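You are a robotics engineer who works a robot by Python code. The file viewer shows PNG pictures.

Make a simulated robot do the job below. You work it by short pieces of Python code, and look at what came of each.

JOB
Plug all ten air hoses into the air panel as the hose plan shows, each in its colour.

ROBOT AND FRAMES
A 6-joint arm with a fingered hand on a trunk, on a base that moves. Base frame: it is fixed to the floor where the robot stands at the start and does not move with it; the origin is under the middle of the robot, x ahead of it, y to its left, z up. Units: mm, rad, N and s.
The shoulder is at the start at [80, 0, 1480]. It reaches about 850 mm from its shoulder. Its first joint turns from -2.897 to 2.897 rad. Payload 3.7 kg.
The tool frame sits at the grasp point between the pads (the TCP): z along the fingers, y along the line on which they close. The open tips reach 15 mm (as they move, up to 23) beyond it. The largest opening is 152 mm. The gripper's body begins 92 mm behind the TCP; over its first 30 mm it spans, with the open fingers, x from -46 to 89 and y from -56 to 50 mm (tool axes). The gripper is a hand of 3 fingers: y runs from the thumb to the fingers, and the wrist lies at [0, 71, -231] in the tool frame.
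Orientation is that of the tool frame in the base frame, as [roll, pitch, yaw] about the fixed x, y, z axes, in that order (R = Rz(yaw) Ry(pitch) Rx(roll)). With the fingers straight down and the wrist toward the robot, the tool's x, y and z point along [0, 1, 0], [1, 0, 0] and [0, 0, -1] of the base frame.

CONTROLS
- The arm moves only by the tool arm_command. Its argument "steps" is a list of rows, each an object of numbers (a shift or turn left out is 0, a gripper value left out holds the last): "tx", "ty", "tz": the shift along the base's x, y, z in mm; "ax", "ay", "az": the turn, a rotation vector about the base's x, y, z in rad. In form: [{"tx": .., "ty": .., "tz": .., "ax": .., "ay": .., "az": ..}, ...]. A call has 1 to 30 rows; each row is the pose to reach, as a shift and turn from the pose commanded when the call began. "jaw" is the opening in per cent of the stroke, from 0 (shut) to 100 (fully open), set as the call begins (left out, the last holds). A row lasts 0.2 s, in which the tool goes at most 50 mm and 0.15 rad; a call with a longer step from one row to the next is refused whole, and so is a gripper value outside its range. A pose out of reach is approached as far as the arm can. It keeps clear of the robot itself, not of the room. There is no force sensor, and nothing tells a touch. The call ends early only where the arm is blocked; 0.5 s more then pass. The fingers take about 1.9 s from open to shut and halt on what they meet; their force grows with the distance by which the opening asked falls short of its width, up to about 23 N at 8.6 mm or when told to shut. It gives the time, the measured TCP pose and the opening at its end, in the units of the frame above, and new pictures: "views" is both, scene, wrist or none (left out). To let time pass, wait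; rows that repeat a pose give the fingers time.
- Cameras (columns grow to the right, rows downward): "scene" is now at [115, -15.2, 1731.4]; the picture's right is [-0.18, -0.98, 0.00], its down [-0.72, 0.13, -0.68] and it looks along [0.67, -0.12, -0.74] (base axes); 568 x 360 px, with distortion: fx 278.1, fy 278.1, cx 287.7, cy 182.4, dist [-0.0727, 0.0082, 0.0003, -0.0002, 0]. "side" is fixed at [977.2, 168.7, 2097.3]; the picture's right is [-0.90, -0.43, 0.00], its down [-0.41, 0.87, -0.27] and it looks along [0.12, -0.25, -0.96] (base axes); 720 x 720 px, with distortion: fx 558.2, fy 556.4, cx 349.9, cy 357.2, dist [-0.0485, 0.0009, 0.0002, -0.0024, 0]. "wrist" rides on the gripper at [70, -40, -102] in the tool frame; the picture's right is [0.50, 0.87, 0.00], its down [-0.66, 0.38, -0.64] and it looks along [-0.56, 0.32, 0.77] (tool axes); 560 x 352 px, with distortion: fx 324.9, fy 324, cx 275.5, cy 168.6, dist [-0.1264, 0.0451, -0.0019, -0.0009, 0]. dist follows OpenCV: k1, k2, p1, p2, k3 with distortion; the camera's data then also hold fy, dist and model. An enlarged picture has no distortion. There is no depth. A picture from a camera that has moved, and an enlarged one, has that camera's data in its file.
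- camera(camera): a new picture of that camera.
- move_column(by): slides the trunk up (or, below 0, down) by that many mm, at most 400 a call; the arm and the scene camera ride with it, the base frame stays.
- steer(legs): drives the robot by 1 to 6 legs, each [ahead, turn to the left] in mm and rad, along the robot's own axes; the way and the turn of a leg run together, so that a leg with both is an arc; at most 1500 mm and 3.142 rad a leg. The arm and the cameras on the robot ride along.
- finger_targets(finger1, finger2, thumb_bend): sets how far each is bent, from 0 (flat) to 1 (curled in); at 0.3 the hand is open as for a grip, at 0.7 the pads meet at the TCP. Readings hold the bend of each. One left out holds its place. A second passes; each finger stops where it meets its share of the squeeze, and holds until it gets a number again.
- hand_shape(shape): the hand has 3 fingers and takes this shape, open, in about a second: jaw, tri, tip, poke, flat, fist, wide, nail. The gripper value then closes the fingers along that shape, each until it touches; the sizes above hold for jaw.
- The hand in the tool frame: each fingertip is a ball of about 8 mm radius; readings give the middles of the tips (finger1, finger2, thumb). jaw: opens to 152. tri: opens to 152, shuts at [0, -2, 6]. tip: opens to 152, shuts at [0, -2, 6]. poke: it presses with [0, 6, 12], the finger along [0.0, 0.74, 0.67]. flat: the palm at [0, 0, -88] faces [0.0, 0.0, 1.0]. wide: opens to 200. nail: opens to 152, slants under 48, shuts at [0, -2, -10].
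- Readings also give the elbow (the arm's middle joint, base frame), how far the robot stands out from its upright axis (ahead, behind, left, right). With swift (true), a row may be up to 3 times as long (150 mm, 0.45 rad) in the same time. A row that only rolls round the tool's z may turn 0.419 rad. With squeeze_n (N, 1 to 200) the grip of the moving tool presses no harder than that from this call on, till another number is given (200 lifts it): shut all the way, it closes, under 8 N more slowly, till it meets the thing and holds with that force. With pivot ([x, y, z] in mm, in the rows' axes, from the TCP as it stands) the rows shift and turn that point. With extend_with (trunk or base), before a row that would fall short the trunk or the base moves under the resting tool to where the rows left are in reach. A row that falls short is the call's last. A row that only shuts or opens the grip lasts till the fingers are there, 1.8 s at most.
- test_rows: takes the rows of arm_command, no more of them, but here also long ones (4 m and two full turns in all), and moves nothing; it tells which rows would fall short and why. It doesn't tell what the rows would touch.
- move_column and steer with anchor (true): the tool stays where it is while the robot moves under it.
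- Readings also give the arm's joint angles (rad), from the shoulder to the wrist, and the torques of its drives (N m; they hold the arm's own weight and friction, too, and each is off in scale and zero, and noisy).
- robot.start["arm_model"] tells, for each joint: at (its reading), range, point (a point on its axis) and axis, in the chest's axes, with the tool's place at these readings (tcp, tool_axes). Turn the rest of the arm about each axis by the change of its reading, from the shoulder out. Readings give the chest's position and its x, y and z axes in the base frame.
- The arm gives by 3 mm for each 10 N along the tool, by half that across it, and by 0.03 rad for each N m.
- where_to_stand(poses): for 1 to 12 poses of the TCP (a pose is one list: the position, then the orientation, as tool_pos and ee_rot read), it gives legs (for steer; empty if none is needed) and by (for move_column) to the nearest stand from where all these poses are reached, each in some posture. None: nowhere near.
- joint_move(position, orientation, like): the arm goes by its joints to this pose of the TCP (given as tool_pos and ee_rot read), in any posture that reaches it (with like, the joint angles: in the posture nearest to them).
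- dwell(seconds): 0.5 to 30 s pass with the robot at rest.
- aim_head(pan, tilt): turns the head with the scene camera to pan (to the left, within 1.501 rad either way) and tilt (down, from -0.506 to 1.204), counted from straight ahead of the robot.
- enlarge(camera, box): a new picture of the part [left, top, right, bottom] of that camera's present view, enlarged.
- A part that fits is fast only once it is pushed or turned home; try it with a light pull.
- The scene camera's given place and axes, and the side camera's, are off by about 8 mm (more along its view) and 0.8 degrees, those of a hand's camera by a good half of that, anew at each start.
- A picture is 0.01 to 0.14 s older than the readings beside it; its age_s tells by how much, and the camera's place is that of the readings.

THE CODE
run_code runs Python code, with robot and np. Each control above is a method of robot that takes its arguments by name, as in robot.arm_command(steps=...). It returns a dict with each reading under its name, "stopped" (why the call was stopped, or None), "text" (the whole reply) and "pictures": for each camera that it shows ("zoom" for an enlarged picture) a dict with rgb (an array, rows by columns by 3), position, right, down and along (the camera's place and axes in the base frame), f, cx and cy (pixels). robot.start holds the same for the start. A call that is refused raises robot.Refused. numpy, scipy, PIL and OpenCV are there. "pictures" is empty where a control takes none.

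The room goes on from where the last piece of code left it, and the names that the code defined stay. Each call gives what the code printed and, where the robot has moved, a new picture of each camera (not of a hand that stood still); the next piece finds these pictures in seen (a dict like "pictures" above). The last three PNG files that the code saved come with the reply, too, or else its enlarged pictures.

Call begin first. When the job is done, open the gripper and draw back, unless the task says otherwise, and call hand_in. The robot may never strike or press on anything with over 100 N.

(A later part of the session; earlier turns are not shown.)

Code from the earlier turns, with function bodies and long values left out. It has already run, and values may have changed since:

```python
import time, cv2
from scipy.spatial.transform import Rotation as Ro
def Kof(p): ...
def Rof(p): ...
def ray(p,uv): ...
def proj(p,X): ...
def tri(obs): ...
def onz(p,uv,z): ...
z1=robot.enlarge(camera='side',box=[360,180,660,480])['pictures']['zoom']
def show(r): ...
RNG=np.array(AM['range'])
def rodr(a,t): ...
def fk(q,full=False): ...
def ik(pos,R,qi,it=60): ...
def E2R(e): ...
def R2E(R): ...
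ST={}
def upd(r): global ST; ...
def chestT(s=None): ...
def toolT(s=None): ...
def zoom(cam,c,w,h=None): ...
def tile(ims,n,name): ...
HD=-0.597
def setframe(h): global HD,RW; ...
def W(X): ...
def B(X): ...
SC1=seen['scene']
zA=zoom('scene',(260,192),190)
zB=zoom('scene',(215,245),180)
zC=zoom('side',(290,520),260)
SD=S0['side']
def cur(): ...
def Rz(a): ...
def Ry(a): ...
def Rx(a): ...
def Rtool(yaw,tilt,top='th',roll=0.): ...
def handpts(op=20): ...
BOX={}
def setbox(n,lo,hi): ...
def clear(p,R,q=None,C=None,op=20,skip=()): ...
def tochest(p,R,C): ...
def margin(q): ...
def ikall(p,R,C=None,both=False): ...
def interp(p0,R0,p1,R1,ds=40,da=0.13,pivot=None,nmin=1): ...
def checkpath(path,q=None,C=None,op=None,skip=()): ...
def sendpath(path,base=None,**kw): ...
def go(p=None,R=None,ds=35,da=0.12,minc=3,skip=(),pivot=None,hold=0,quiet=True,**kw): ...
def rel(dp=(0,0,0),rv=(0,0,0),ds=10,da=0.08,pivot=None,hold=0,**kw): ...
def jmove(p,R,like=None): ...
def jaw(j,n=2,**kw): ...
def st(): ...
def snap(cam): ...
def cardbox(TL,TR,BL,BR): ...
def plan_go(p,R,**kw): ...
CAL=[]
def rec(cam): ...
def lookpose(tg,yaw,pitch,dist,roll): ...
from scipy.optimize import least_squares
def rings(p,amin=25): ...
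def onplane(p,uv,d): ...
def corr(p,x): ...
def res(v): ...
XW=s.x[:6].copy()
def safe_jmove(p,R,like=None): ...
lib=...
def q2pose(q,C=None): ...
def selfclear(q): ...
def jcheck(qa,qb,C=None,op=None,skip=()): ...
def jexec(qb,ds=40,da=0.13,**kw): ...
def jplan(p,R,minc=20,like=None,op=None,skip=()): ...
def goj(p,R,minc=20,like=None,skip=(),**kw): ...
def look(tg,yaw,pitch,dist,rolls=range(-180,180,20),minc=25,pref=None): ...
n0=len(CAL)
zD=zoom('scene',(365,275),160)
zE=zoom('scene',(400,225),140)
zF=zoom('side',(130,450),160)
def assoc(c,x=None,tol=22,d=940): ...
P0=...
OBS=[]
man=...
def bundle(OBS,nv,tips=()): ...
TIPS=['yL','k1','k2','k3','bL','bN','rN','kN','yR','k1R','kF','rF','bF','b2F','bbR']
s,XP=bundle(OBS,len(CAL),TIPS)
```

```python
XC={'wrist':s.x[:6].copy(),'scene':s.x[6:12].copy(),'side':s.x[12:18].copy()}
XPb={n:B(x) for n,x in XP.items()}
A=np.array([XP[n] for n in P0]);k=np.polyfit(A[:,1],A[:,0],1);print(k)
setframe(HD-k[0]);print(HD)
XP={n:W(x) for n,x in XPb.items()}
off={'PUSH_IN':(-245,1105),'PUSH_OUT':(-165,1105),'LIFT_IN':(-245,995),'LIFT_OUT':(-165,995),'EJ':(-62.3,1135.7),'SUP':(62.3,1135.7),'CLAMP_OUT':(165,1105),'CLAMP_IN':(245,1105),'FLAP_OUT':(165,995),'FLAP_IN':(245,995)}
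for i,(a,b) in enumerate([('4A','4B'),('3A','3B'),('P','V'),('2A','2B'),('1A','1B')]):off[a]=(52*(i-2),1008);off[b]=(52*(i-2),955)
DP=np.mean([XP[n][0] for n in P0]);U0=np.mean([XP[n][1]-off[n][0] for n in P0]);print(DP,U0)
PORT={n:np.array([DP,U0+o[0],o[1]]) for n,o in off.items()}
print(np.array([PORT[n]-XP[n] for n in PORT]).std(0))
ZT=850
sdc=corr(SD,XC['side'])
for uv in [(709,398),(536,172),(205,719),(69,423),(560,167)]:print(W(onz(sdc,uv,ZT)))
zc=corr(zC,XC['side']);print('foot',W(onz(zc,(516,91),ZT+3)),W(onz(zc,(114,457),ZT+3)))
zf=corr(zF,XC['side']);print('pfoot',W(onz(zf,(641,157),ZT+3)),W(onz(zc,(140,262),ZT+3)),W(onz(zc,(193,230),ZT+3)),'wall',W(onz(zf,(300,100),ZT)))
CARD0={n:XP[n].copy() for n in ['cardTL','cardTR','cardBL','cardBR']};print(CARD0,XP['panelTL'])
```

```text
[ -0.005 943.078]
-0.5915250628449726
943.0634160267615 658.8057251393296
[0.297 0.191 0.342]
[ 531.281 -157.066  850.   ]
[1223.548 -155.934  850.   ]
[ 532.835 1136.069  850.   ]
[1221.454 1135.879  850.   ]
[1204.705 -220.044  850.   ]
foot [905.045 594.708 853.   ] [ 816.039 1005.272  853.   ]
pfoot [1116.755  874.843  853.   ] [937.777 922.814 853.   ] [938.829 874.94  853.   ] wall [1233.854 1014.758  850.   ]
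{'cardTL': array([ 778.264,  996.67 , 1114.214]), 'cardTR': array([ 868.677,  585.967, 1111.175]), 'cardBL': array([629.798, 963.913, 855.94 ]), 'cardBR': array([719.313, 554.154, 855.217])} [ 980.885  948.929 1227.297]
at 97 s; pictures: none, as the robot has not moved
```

```python
def cc(p,cam):
    q=corr(p,XC[cam]);q['cam']=cam;return q
A=[];b=[]
for pic,uvs in [(zf,[(0,398),(163,430)]),(cc(SC1,'scene'),[(75,0),(158,197)])]:
    for uv in uvs:
        o,v=ray(pic,uv);o=W(o);v=W(v);n=np.array([-v[1],v[0]]);n/=np.linalg.norm(n);A.append(n);b.append(n@o[:2]);print(n)
print('corner',np.linalg.lstsq(np.array(A),np.array(b),rcond=None)[0])
setbox('table',[532,-157,ZT-35],[1222,1136,ZT]);setbox('table2',[480,-1500,ZT-60],[1210,-220,ZT])
setbox('panel',[980,368,915],[988,950,1228]);setbox('parts',[DP,375,932],[981,942,1215])
cardbox(*[CARD0[n] for n in ['cardTL','cardTR','cardBL','cardBR']])
lib=r'''
def Cat(d,u,h=0.,z=1480.):
    C=np.eye(4);C[:3,:3]=Rz(HD+np.radians(h));C[:3,3]=B([d,u,z]);return C
def basepose():
    C=chestT();x=W(C[:3,0]);return W(C[:3,3]),np.arctan2(x[1],x[0])
def wrap(a):return (a+np.pi)%(2*np.pi)-np.pi
def drive(d,u,h=0.,minc=40):
    b,h0=basepose();v=np.array([d,u])-b[:2];L=np.linalg.norm(v);a=np.arctan2(v[1],v[0]);h=np.radians(h)
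    q=np.array(ST['joint angles']);opts=[]
    for aa,LL in ([(a,L),(wrap(a+np.pi),-L)] if L>8 else [(h0,0)]):
        t1=wrap(aa-h0);t2=wrap(h-aa);m=1e9
        S=[(b[:2],h0+t1*t) for t in np.linspace(0,1,12)]+[(b[:2]+v*t,aa) for t in np.linspace(0,1,8)]+[(b[:2]+v,aa+t2*t) for t in np.linspace(0,1,12)]
        for x,hh in S:
            C=Cat(x[0],x[1],np.degrees(hh),b[2]);m=min(m,clear(*q2pose(q,C),q,C,ST['opening'])[0])
        opts.append((m<minc,abs(t1)+abs(t2),m,[[0,t1],[LL,0],[0,t2]]))
    bad,_,m,legs=min(opts)
    if bad:raise RuntimeError('drive not clear '+str(opts))
    legs=[[float(x),float(y)] for x,y in legs if abs(x)>1 or abs(y)>0.005]
    if legs:
        r=upd(robot.steer(legs=legs))
        if r['stopped']:print(r['stopped'])
    b,h0=basepose();print('base',np.round(b),round(np.degrees(h0),1))
'''
open('lib5.py','w').write(lib);exec(lib)
ctop=(CARD0['cardTL']+CARD0['cardTR'])/2;e=CARD0['cardTL']-CARD0['cardTR'];cyaw=np.degrees(np.arctan2(-e[0],e[1]));print(ctop,cyaw)
for base in [(230,780),(300,780),(330,700)]:
    C=Cat(*base)
    for p,y in [(ctop-[0,0,15],cyaw),(ctop+[-40,0,30],cyaw),([780,1000,1130],50),([750,1152,1130],90),([750,1152,1095],90)]:
        print(base,y,[np.round(q,2) for q in ikall(np.array(p,float),Rtool(y,0,'th'),C)])
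```

```text
[-0.764  0.645]
[-0.765  0.644]
[-0.618  0.786]
[-0.622  0.783]
corner [1215.735 1262.44 ]
[ 823.471  791.318 1112.695] 12.415059808319693
(230, 780) 12.415059808319693 [array([ 0.01,  0.55,  0.  ,  1.62,  0.14, -1.49,  2.96])]
(230, 780) 12.415059808319693 [array([ 0.01,  0.53,  0.  ,  1.87,  0.15, -1.72,  2.99])]
(230, 780) 50 [array([-0.37,  0.63,  0.  ,  1.61,  0.31, -1.61,  2.76])]
(230, 780) 90 [array([-0.6 ,  0.86,  0.  ,  1.14,  0.56, -1.56,  2.29])]
(230, 780) 90 [array([-0.6 ,  0.82,  0.  ,  1.08,  0.56, -1.47,  2.24])]
(300, 780) 12.415059808319693 [array([ 0.01,  0.38,  0.  ,  1.94,  0.15, -1.63,  2.98])]
(300, 780) 12.415059808319693 []
(300, 780) 50 [array([-0.44,  0.48,  0.  ,  1.92,  0.28, -1.74,  2.85])]
(300, 780) 90 [array([-0.68,  0.69,  0.  ,  1.5 ,  0.53, -1.68,  2.45])]
(300, 780) 90 [array([-0.68,  0.64,  0.  ,  1.44,  0.52, -1.59,  2.4 ])]
(330, 700) 12.415059808319693 []
(330, 700) 12.415059808319693 []
(330, 700) 50 [array([-0.65,  0.51,  0.  ,  1.85,  0.14, -1.67,  2.98])]
(330, 700) 90 [array([-0.84,  0.78,  0.  ,  1.3 ,  0.44, -1.53,  2.52])]
(330, 700) 90 [array([-0.84,  0.74,  0.  ,  1.24,  0.45, -1.44,  2.48])]
at 97 s; pictures: none, as the robot has not moved
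```

```python
setbox('wallL',[-3000,1262,0],[3000,1400,3000]);setbox('wallB',[1232,-3000,0],[1400,3000,3000])
C=Cat(260,780)
for top in ['th','f1','f2']:
  for dy in [0,180]:
    o=[]
    for p,y in [(ctop-[0,0,15],cyaw),(ctop+[-40,0,40],cyaw),([780,1000,1140],50),([750,1152,1140],90),([750,1152,1095],90)]:
        sol=ikall(np.array(p,float),Rtool(y+dy,0,top),C);o.append([round(margin(q),2) for q in sol])
    print(top,dy,o)
p,R=q2pose(np.array([0.0,0.2,0,2.0,0.0,-1.0,-1.0]));print(p,R[:,2])
goj(p,R);jaw(30);st()
drive(260,780,0)
upd(robot.aim_head(pan=0.1,tilt=0.8))
```

```text
th 0 [[0.04], [], [0.2], [0.36], [0.47]]
th 180 [[], [], [], [], []]
f1 0 [[], [], [], [], []]
f1 180 [[0.29], [0.07], [0.26], [0.06], [0.08]]
f2 0 [[], [], [], [0.21], [0.31]]
f2 180 [[0.13], [], [], [], [0.12]]
[ 799.373  576.137 1244.419] [0.852 0.521 0.046]
t 104.5 p [ 799.931  576.881 1244.7  ] z [0.852 0.521 0.048] q [-0.002  0.202  0.     1.993 -0.003 -0.991 -1.   ] op 43.9 tips [[25.0, 15.0, 5.9], [-24.8, 15.4, 6.6], [-0.2, -30.5, 6.3]] base [ 157.646  511.881 1479.6  ] -0.024
Traceback (most recent call last):
  File "code24", line 12, in <module>
    drive(260,780,0)
    ~~~~~^^^^^^^^^^^
RuntimeError: drive not clear [(True, np.float64(2.4351596341459727), -83.9, [[0, np.float64(1.2290358280808942)], [np.float64(286.9912526151445), 0], [0, np.float64(-1.2061238060650785)]]), (True, np.float64(3.8480256730336135), 15.8, [[0, np.float64(-1.9125568255088987)], [np.float64(-286.9912526151445), 0], [0, np.float64(1.9354688475247146)]])]
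at 105 s; pictures: scene, wrist, side
```

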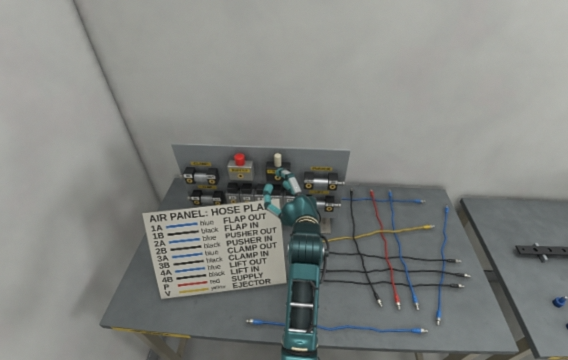

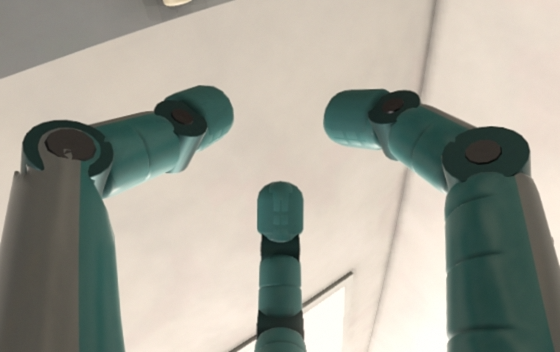

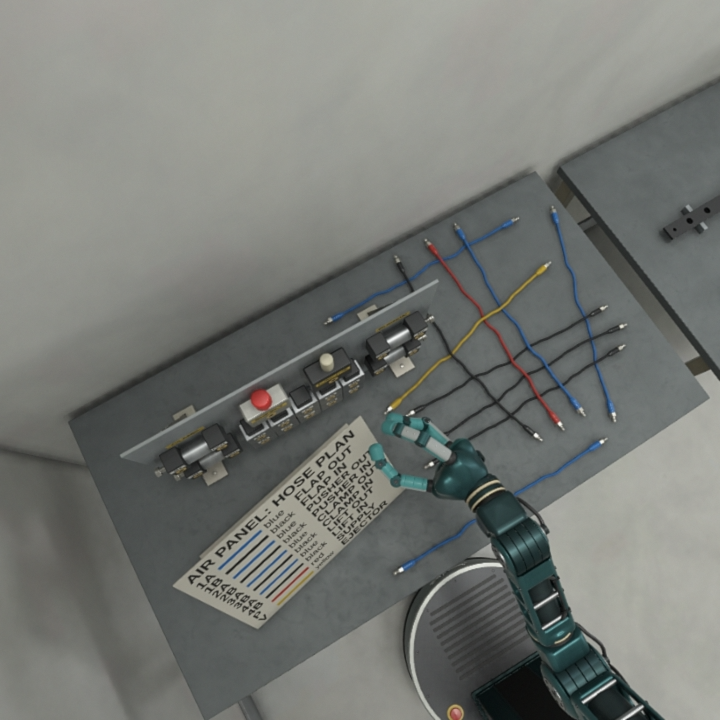

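```python
p,R=q2pose(np.array([0.0,0.3,0,2.3,0.0,-0.9,-1.0]));print(p,R[:,2])
goj(p,R);st()
drive(230,860,0)
upd(robot.aim_head(pan=-0.1,tilt=0.8))
C=chestT()
for top,dy in [('th',0),('f1',180)]:
    for p,y in [(ctop-[0,0,15],cyaw),(ctop+[-40,0,40],cyaw),([780,1000,1140],50),([750,1152,1140],90),([750,1152,1095],90)]:
        print(top,[np.round(q,2) for q in ikall(np.array(p,float),Rtool(y+dy,0,top),C)])
```

```text
[ 752.211  577.124 1449.159] [0.727 0.524 0.443]
t 106.7 p [ 752.388  578.072 1448.8  ] z [0.726 0.525 0.444] q [ 0.     0.3    0.     2.299  0.005 -0.899 -0.998] op 43.9 tips [[25.8, 14.8, 6.2], [-25.8, 14.5, 5.8], [-0.2, -30.5, 6.3]] base [ 157.479  512.13  1479.6  ] -0.024
base [ 237.  851. 1479.] -3.6
th [array([ 0.09,  0.55,  0.  ,  1.63,  0.24, -1.52,  2.84])]
th [array([ 0.11,  0.55,  0.  ,  1.89,  0.25, -1.77,  2.89])]
th [array([-0.3 ,  0.58,  0.  ,  1.76,  0.4 , -1.73,  2.69])]
th [array([-0.56,  0.75,  0.  ,  1.42,  0.61, -1.75,  2.31])]
th [array([-0.56,  0.69,  0.  ,  1.35,  0.6 , -1.65,  2.24])]
f1 [array([-0.06,  0.59,  0.  ,  1.55, -0.49, -1.62, -2.48])]
f1 [array([-0.06,  0.58,  0.  ,  1.82, -0.51, -1.85, -2.6 ])]
f1 [array([-0.46,  0.58,  0.  ,  1.77, -0.36, -1.72, -2.74])]
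f1 []
f1 []
at 119 s; pictures: scene, wrist, side
```

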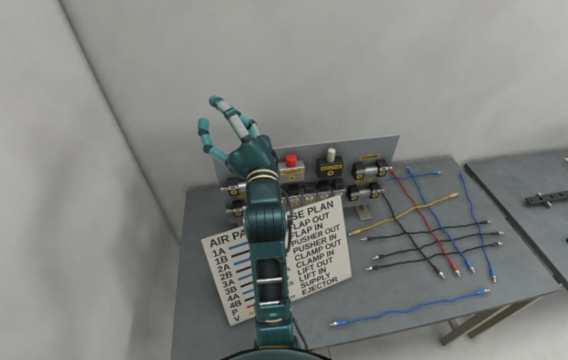

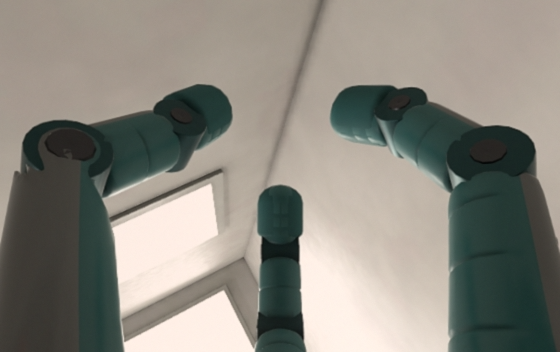

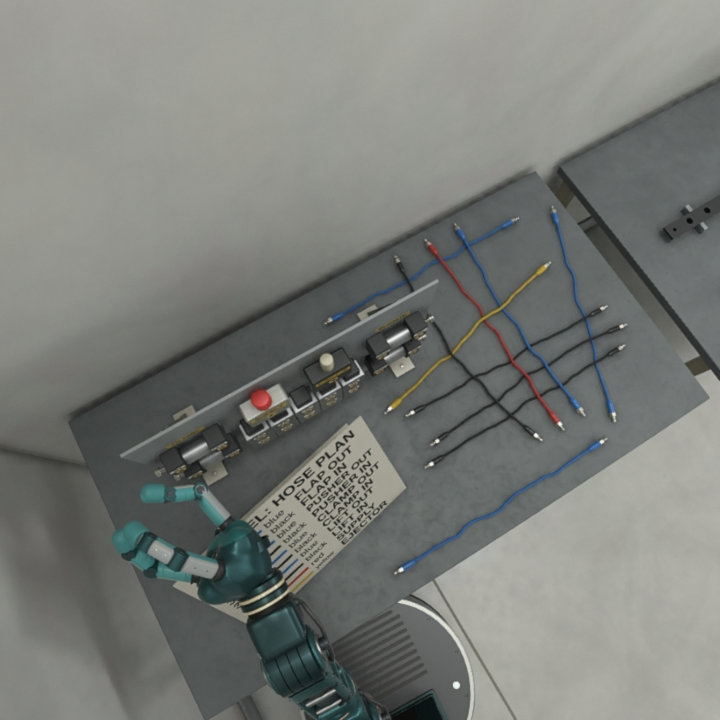

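```python
n=np.array([np.cos(np.radians(cyaw)),np.sin(np.radians(cyaw)),0])
pg=ctop-n*(22.7*np.tan(np.radians(30))+3);pg[2]=1096
Rg=Rtool(cyaw,0,'th')
goj(pg+[-30,0,55],Rg);go(pg+[0,0,40],Rg);jaw(34)
go(pg,Rg,ds=8,skip=('card',));st()
```

```text
t 130.3 p [ 808.286  787.531 1097.6  ] z [-0.003 -0.002 -1.   ] q [ 0.105  0.518  0.     1.693  0.241 -1.553  2.834] op 50.4 tips [[28.6, 16.7, 6.9], [-28.9, 17.4, 6.5], [-0.3, -33.9, 5.5]] base [ 237.05   850.974 1479.2  ] -0.063
at 130 s; pictures: scene, wrist, side
```

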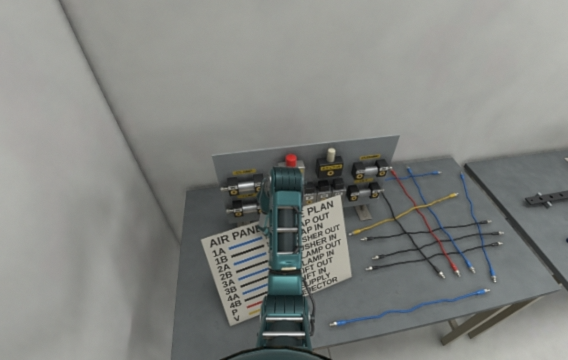

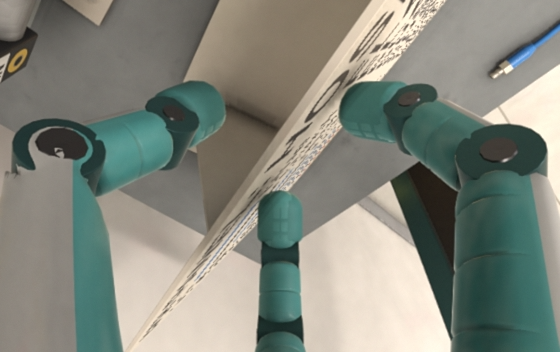

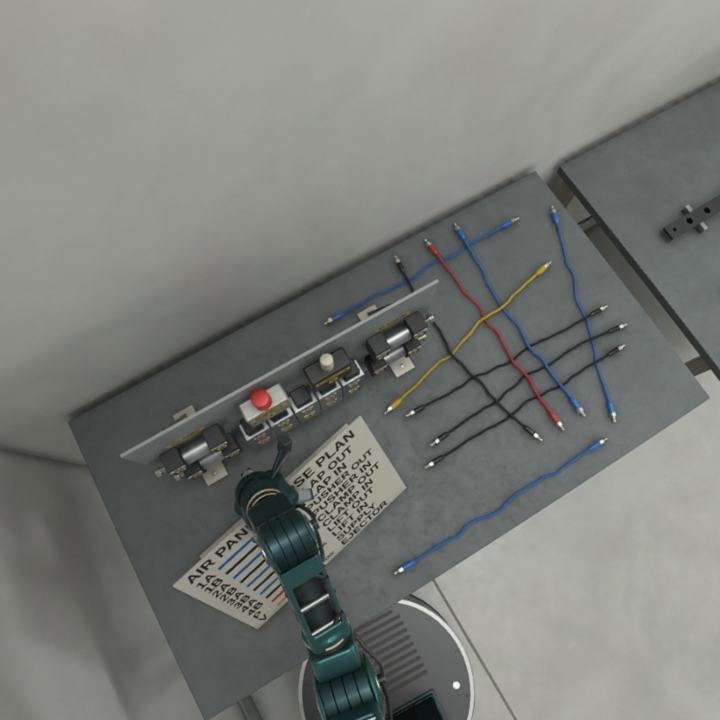

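```python
a=zoom('side',(290,520),260)
jaw(0,n=6,squeeze_n=15);st();print(ST['joint torques'])
b=zoom('side',(290,520),260);w1=snap('wrist')
rel([0,0,6],ds=2);st();print(ST['joint torques'])
c=zoom('side',(290,520),260)
tile([cv2.resize(x['rgb'],(480,480)) for x in (a,b,c)],3,'a.png')
```

```text
t 132.9 p [ 809.366  787.895 1098.   ] z [-0.016  0.003 -1.   ] q [ 0.106  0.527  0.     1.682  0.25  -1.566  2.831] op 7.3 tips [[6.1, 2.6, 6.0], [-6.5, 2.7, 5.8], [0.3, -16.5, 5.8]] base [ 236.663  850.834 1479.2  ] -0.063
[0.13, 11.75, 0.32, 5.92, 0.31, 0.76, -0.09]
t 133.9 p [ 808.477  788.502 1103.8  ] z [-0.015  0.003 -1.   ] q [ 0.106  0.532  0.     1.693  0.25  -1.58   2.834] op 7.6 tips [[6.1, 2.6, 6.0], [-6.5, 2.7, 5.8], [0.3, -16.5, 5.8]] base [ 237.162  850.808 1479.1  ] -0.063
[0.61, 14.56, -0.25, 6.02, 0.39, 0.95, -0.07]
at 134 s; pictures: scene, wrist, side, a.png
```

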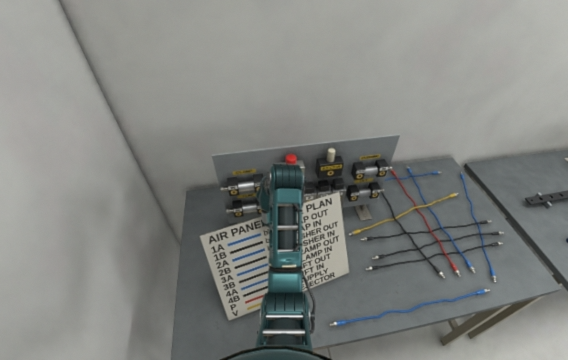

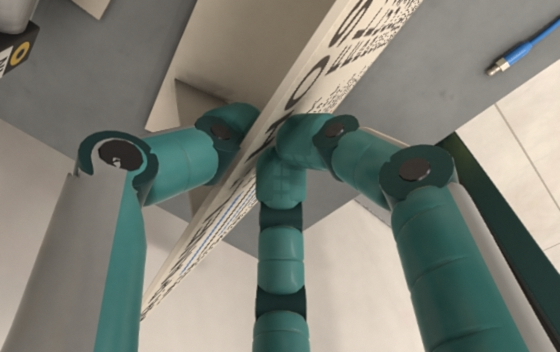

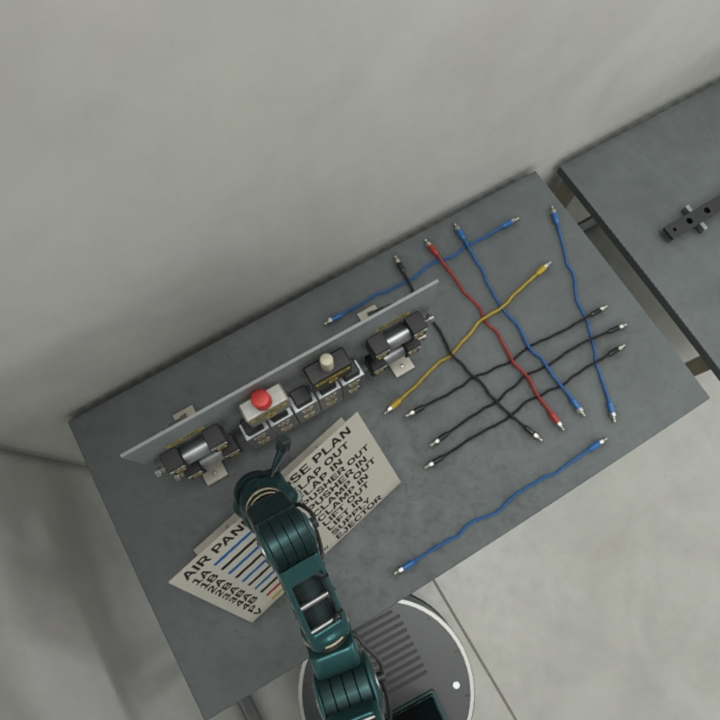

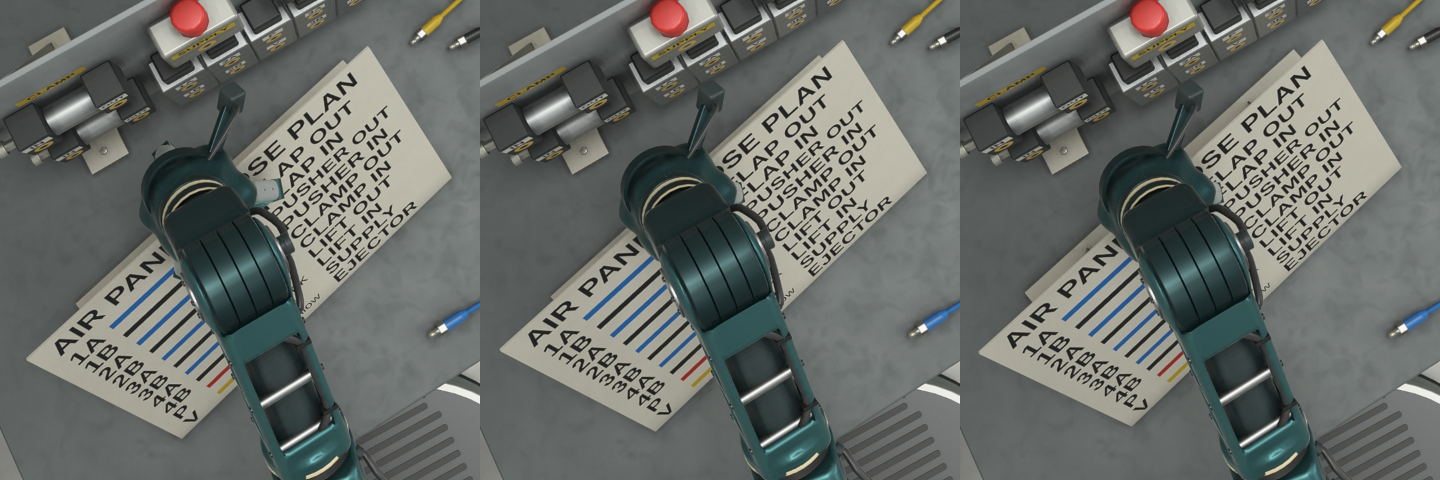

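```python
del BOX['card']
for tl in (0,10,20):
  way=[([760,785,1112],12.4),([700,790,1145],12.4),([680,900,1145],40),([680,1000,1145],70),([700,1029,1145],90),([742,1029,1145],90),([742,1138,1096],90)]
  p0,R0=cur();path=[]
  for p,y in way:
    p=np.array(p,float);R=Ry(-np.radians(tl*(1 if y<80 else 0)))@Rtool(y,0,'th');path+=interp(p0,R0,p,R,15,0.05);p0,R0=p,R
  print(tl,checkpath(path),len(path))
```

```text
0 {'ok': False, 'why': 'reach', 'k': 31, 'q': array([-0.322,  0.433,  0.   ,  2.082,  0.646, -2.006,  2.561])} 48
10 {'ok': False, 'why': 'reach', 'k': 35, 'q': array([-0.343,  0.448,  0.   ,  2.045,  0.693, -2.   ,  2.415])} 49
20 {'ok': False, 'why': 'reach', 'k': 41, 'q': array([-0.349,  0.434,  0.   ,  2.064,  0.69 , -1.987,  2.376])} 55
at 134 s; pictures: none, as the robot has not moved
```

```python
jaw(0,squeeze_n=25)
go([765,785,1112],Rtool(12.4,0,'th'),ds=5)
r=upd(robot.steer(legs=[[-80,0]],anchor=True));print(r['stopped']);st()
go([705,790,1145],Rtool(12.4,0,'th'),ds=5,hold=3);st()
way=[([680,900,1145],40),([680,1000,1145],70),([700,1029,1145],90),([742,1029,1145],90),([742,1138,1096],90)]
p0,R0=cur();path=[]
for p,y in way:
    p=np.array(p,float);R=Rtool(y,0,'th');path+=interp(p0,R0,p,R,15,0.05);p0,R0=p,R
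print(checkpath(path),len(path))
```

```text
None
t 139.4 p [ 766.058  783.86  1118.4  ] z [ 0.021 -0.001 -1.   ] q [ 0.113  0.63   0.     1.555  0.246 -1.508  2.826] op 7.4 tips [[4.6, 2.7, 4.6], [-4.1, 3.1, 5.1], [-0.4, -13.8, 4.5]] base [ 155.614  852.767 1480.1  ] -0.066
t 142.9 p [ 707.623  790.865 1144.6  ] z [-0.001 -0.003 -1.   ] q [ 0.122  0.541  0.     1.866  0.253 -1.742  2.875] op 7.4 tips [[4.6, 2.7, 4.6], [-4.1, 3.1, 5.1], [-0.3, -11.3, 3.7]] base [ 156.658  855.517 1478.8  ] -0.066
{'ok': True, 'clear': (60.0, 'wallL', 31, 38), 'margin': 0.07, 'jump': np.float64(0.09), 'q': array([-0.468,  0.896,  0.   ,  0.937,  0.633, -1.524,  2.047])} 39
at 143 s; pictures: scene, wrist, side
```

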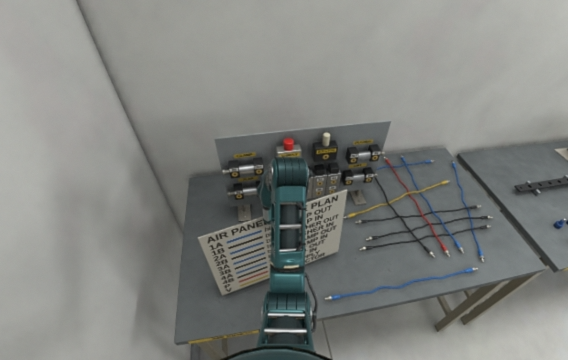

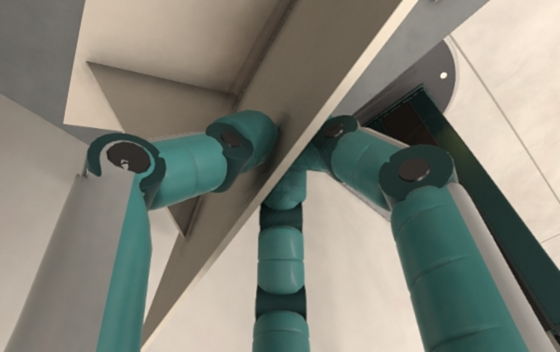

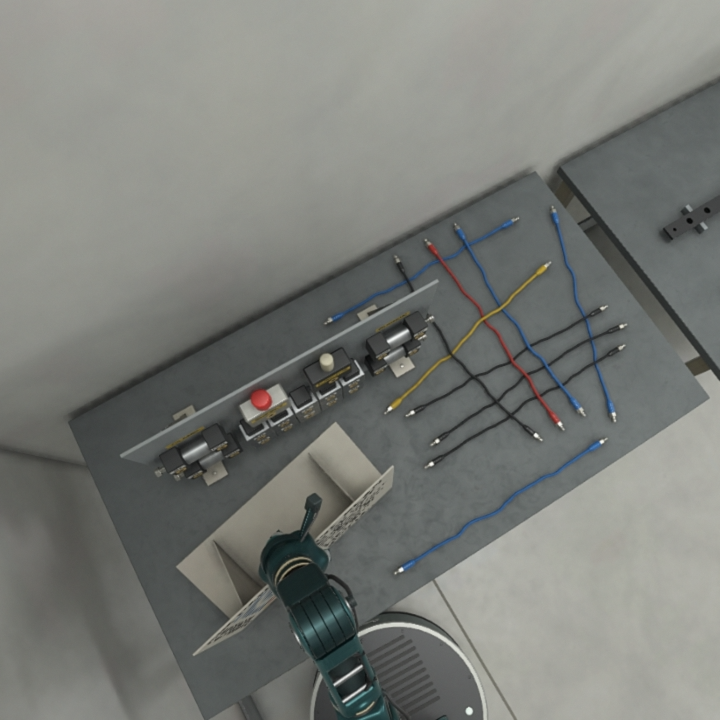

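```python
way=[([680,900,1145],40),([680,1000,1145],70),([700,1025,1145],90),([742,1025,1145],90)]
p0,R0=cur();path=[]
for p,y in way:
    p=np.array(p,float);R=Rtool(y,0,'th');path+=interp(p0,R0,p,R,8,0.035);p0,R0=p,R
sendpath(path+[path[-1]]*3);st()
```

```text
t 153.4 p [ 741.136 1024.68  1144.1  ] z [-0.004 -0.003 -1.   ] q [-0.265  0.819  0.     1.288  0.717 -1.862  2.07 ] op 7.3 tips [[4.6, 2.7, 4.6], [-4.1, 3.1, 5.1], [-0.3, -11.3, 3.7]] base [ 156.518  855.904 1478.8  ] -0.066
at 153 s; pictures: scene, wrist, side
```

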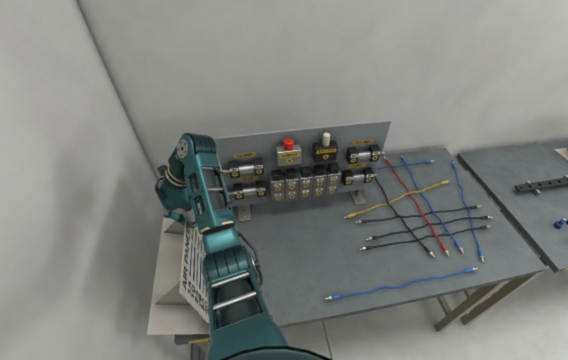

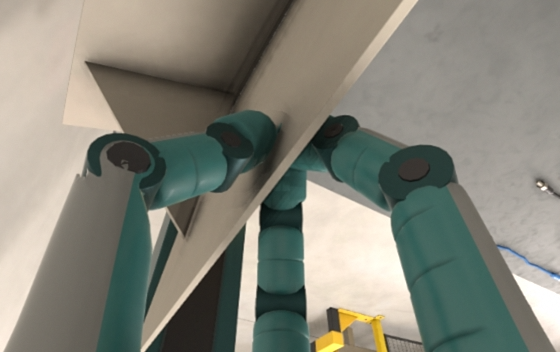

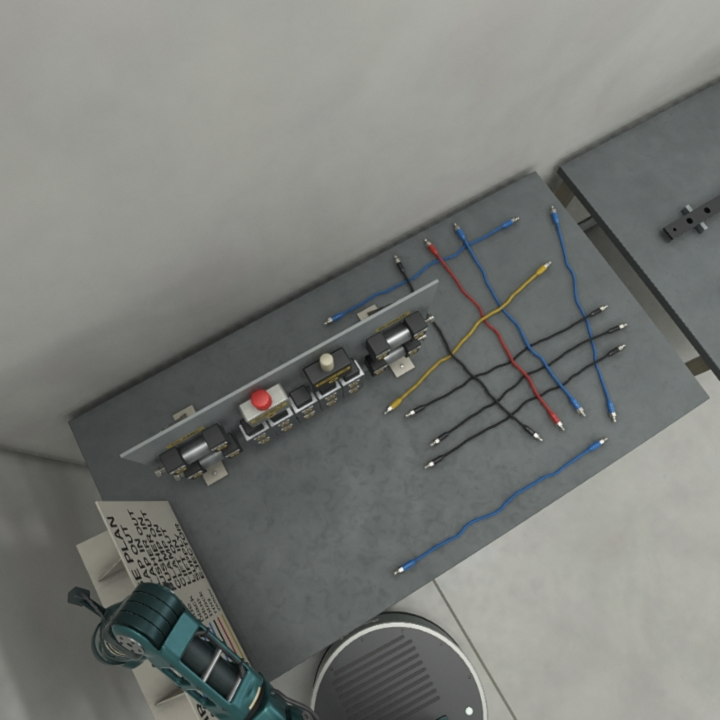

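```python
for uv,z in [((168,501),862),((96,502),1163),((77,546),945)]:print(W(onz(sdc,uv,z)))
z=zoom('side',(130,600),240)
```

```text
[ 951.508 1010.805  862.   ]
[ 954.217 1034.14  1163.   ]
[ 947.89  1183.725  945.   ]
at 153 s; pictures: 126_zoom.png
```

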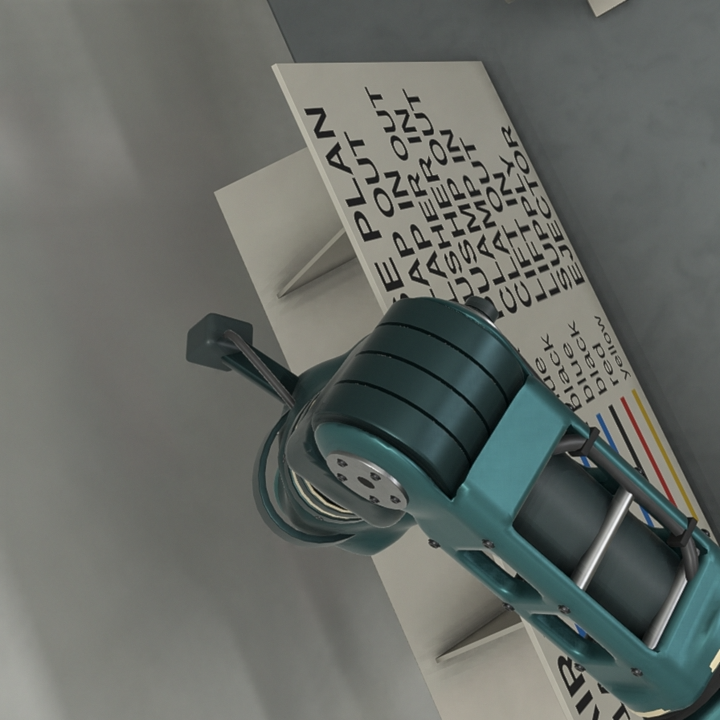

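```python
R=Rtool(90,0,'th');p0,R0=cur()
path=interp(p0,R0,np.array([750,1019,1145.]),R,4,0.03)
for a in np.radians(np.arange(4,30.6,1.0)):
    path.append((np.array([750,1004-4+279*np.sin(a),851+5+279*np.cos(a)-1]),R))
path=path[:3]+interp(*path[2],*path[3],3)+path[4:]
print(checkpath(path));sendpath(path+[path[-1]]*2);st()
z=zoom('side',(130,600),240)
```

```text
{'ok': True, 'clear': (58.5, 'wallL', 31, 32), 'margin': 0.15, 'jump': np.float64(0.02), 'q': array([-0.464,  0.933,  0.   ,  0.86 ,  0.636, -1.495,  2.02 ])}
t 160.9 p [ 748.798 1140.779 1103.6  ] z [ 0.003 -0.009 -1.   ] q [-0.471  0.935  0.     0.881  0.625 -1.511  2.037] op 7.4 tips [[4.6, 2.7, 4.6], [-4.1, 3.1, 5.1], [-0.1, -15.4, 5.9]] base [ 156.045  856.43  1478.6  ] -0.066
at 161 s; pictures: scene, wrist, side, 129_zoom.png
```

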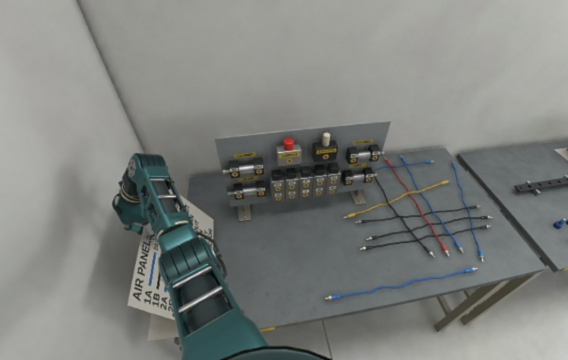

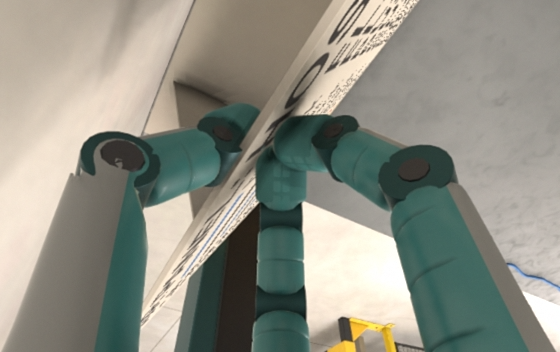

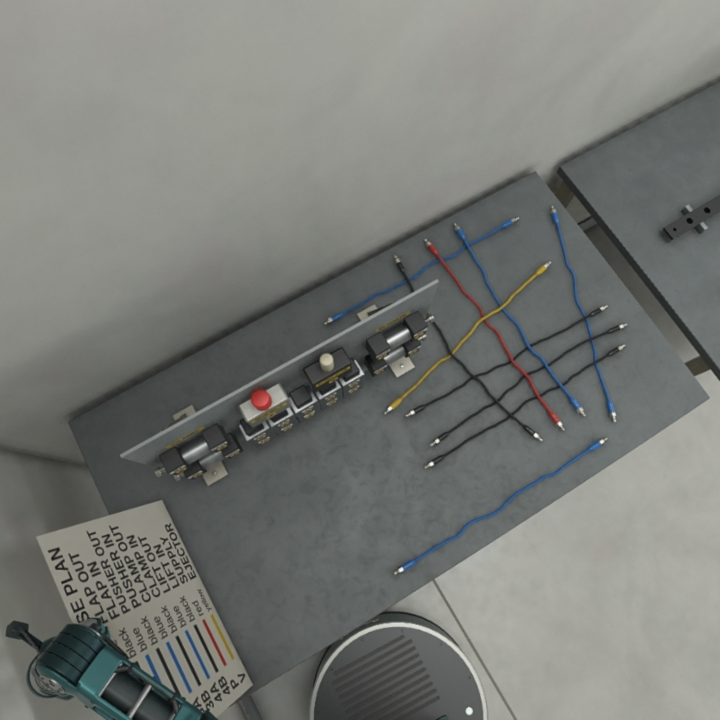

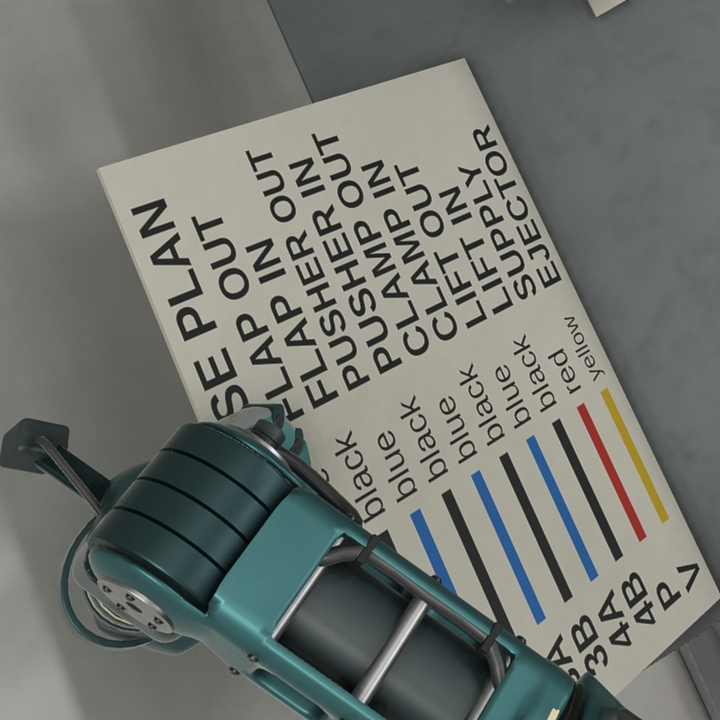

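```python
zz=cc(z,'side');print(W(onz(zz,(465,59),855)),W(onz(zz,(719,590),855)),W(onz(zz,(100,167),1112)))
print(ST['joint torques'])
rel([0,0,5],ds=2);st();print(ST['joint torques'])
jaw(16,n=5,squeeze_n=200);st()
z=zoom('side',(130,600),240)
```

```text
[ 960.601 1023.023  855.   ] [ 546.3   1021.949  855.   ] [ 964.836 1164.718 1112.   ]
[1.36, 11.45, -0.3, 3.62, -0.22, -0.31, -0.03]
t 161.8 p [ 749.049 1140.225 1105.7  ] z [ 0.    -0.008 -1.   ] q [-0.469  0.934  0.     0.89   0.623 -1.52   2.042] op 7.4 tips [[4.6, 2.7, 4.6], [-4.1, 3.1, 5.1], [-0.1, -15.4, 5.9]] base [ 156.515  856.625 1479.5  ] -0.066
[0.76, 14.53, 0.1, 4.74, 0.54, 0.07, 0.13]
t 164.5 p [ 748.722 1138.559 1103.6  ] z [ 0.     0.006 -1.   ] q [-0.463  0.92   0.     0.908  0.639 -1.518  2.039] op 24.7 tips [[17.6, 10.6, 5.9], [-18.2, 9.8, 6.8], [-0.5, -19.4, 5.6]] base [ 156.183  856.402 1478.6  ] -0.066
at 164 s; pictures: scene, wrist, side, 133_zoom.png
```

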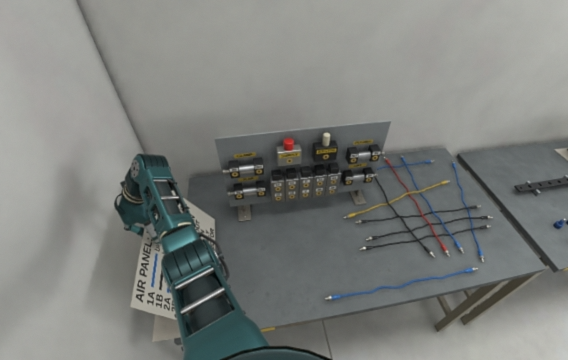

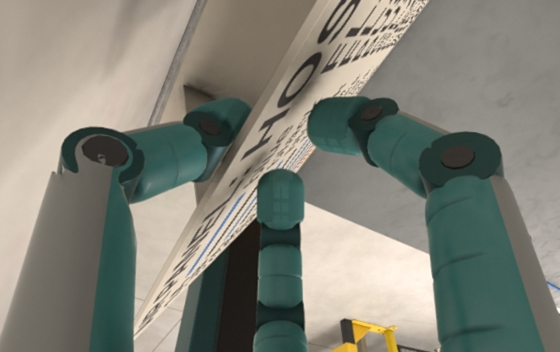

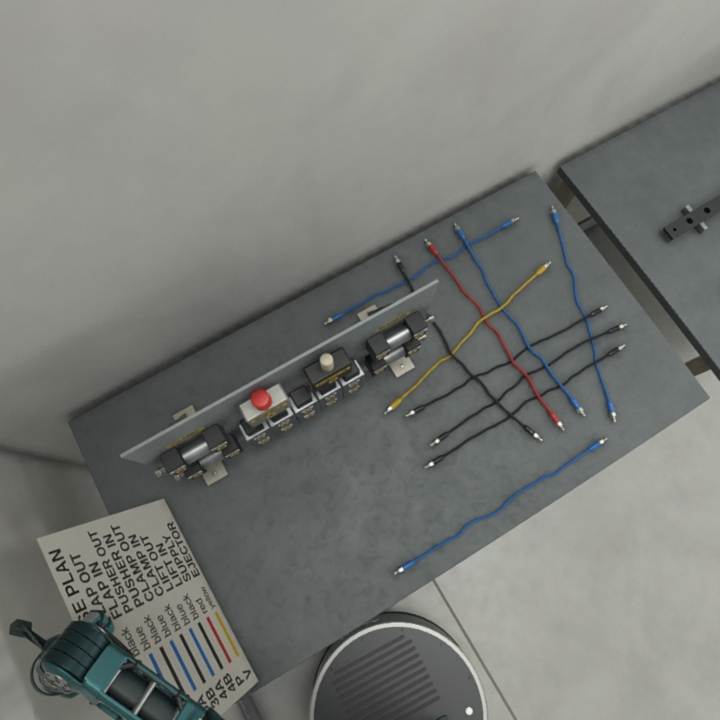

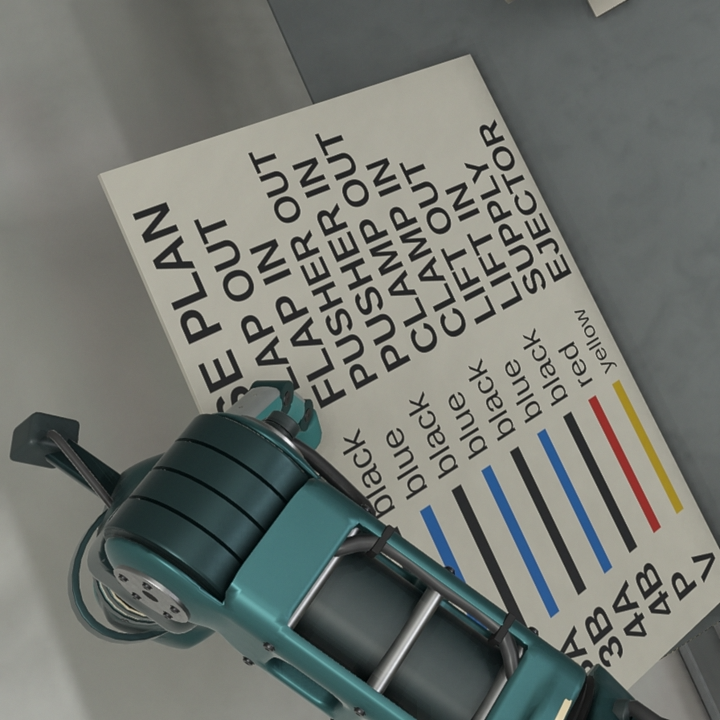

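```python
ims=[]
for j in (24,32,40):
    jaw(j,n=4);ims.append(cv2.resize(zoom('side',(130,600),240)['rgb'],(480,480)))
st();tile(ims,3,'a.png')
```

```text
t 168.0 p [ 748.639 1138.504 1103.7  ] z [ 0.     0.006 -1.   ] q [-0.463  0.918  0.     0.908  0.639 -1.52   2.039] op 61.5 tips [[32.4, 18.7, 5.8], [-33.3, 19.2, 5.8], [0.2, -38.7, 5.4]] base [ 156.073  856.208 1478.7  ] -0.066
at 168 s; pictures: scene, wrist, side, a.png
```

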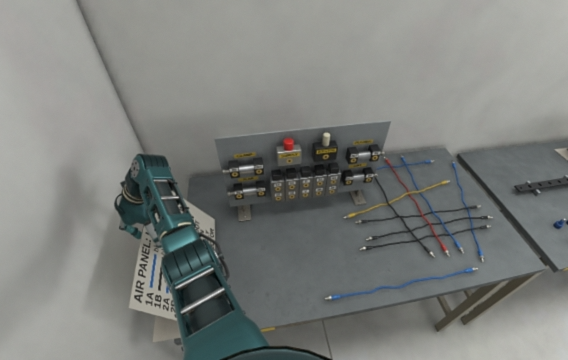

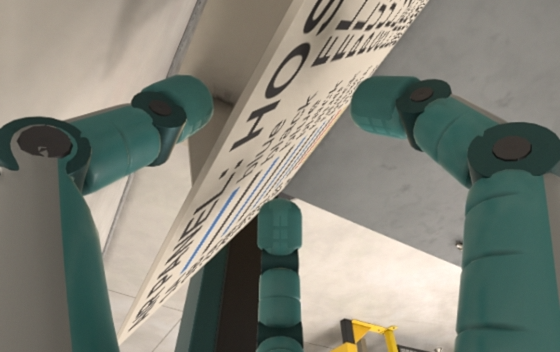

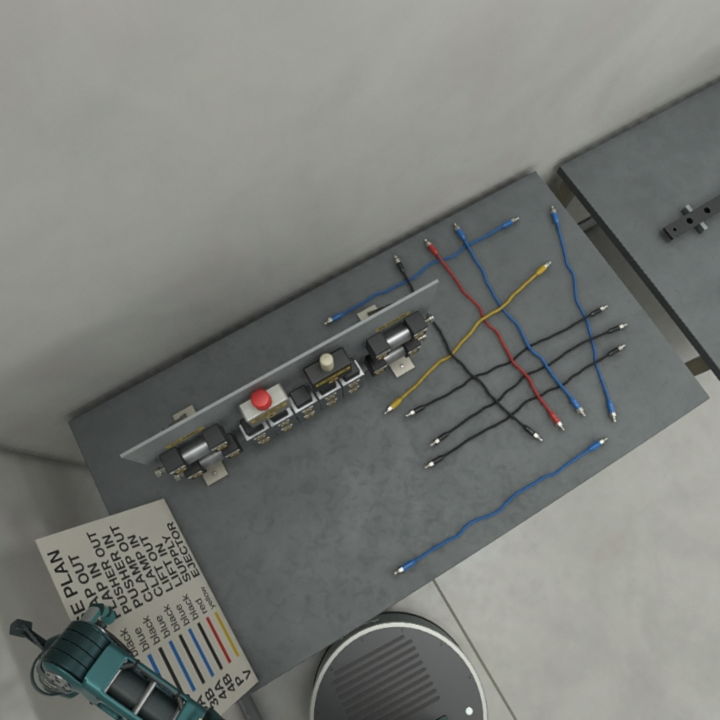

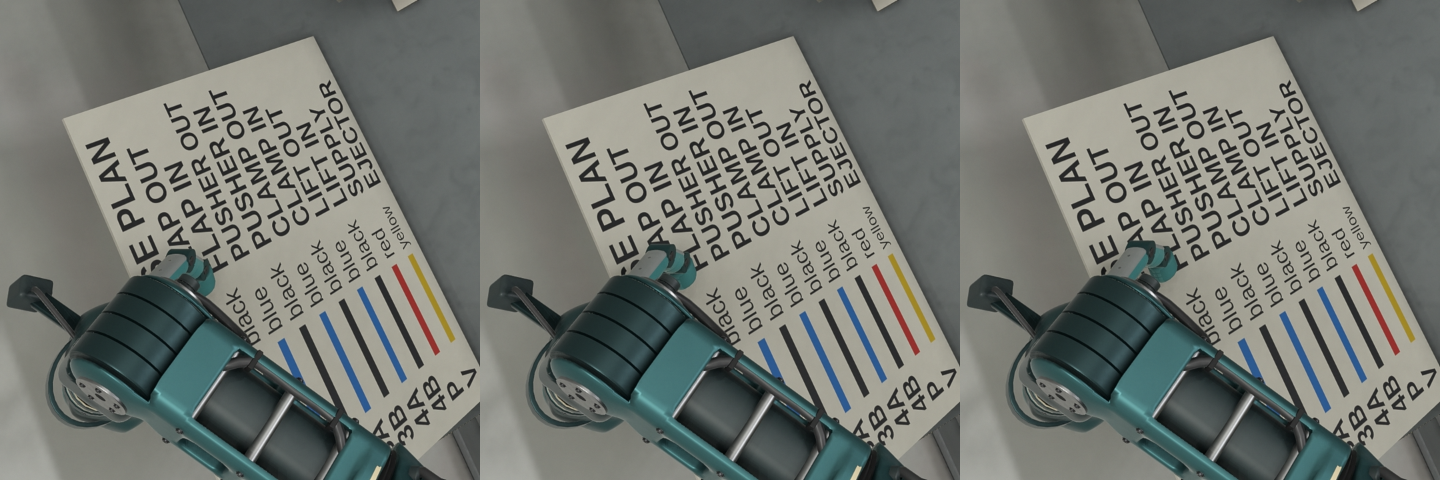

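```python
rel([0,7,10],ds=5);rel([0,0,45],ds=10)
go([740,1000,1200],Rtool(60,10,'th'))
z=cc(zoom('side',(130,600),240),'side')
sdc=cc(snap('side'),'side')
st()
```

```text
t 172.0 p [ 739.367  999.157 1200.7  ] z [ 0.083  0.148 -0.985] q [-0.18   0.714  0.     1.696  0.672 -1.747  2.567] op 61.5 tips [[32.4, 18.7, 5.8], [-33.3, 19.2, 5.8], [0.2, -38.7, 5.4]] base [ 156.321  856.736 1478.7  ] -0.066
at 172 s; pictures: scene, wrist, side, 145_zoom.png
```

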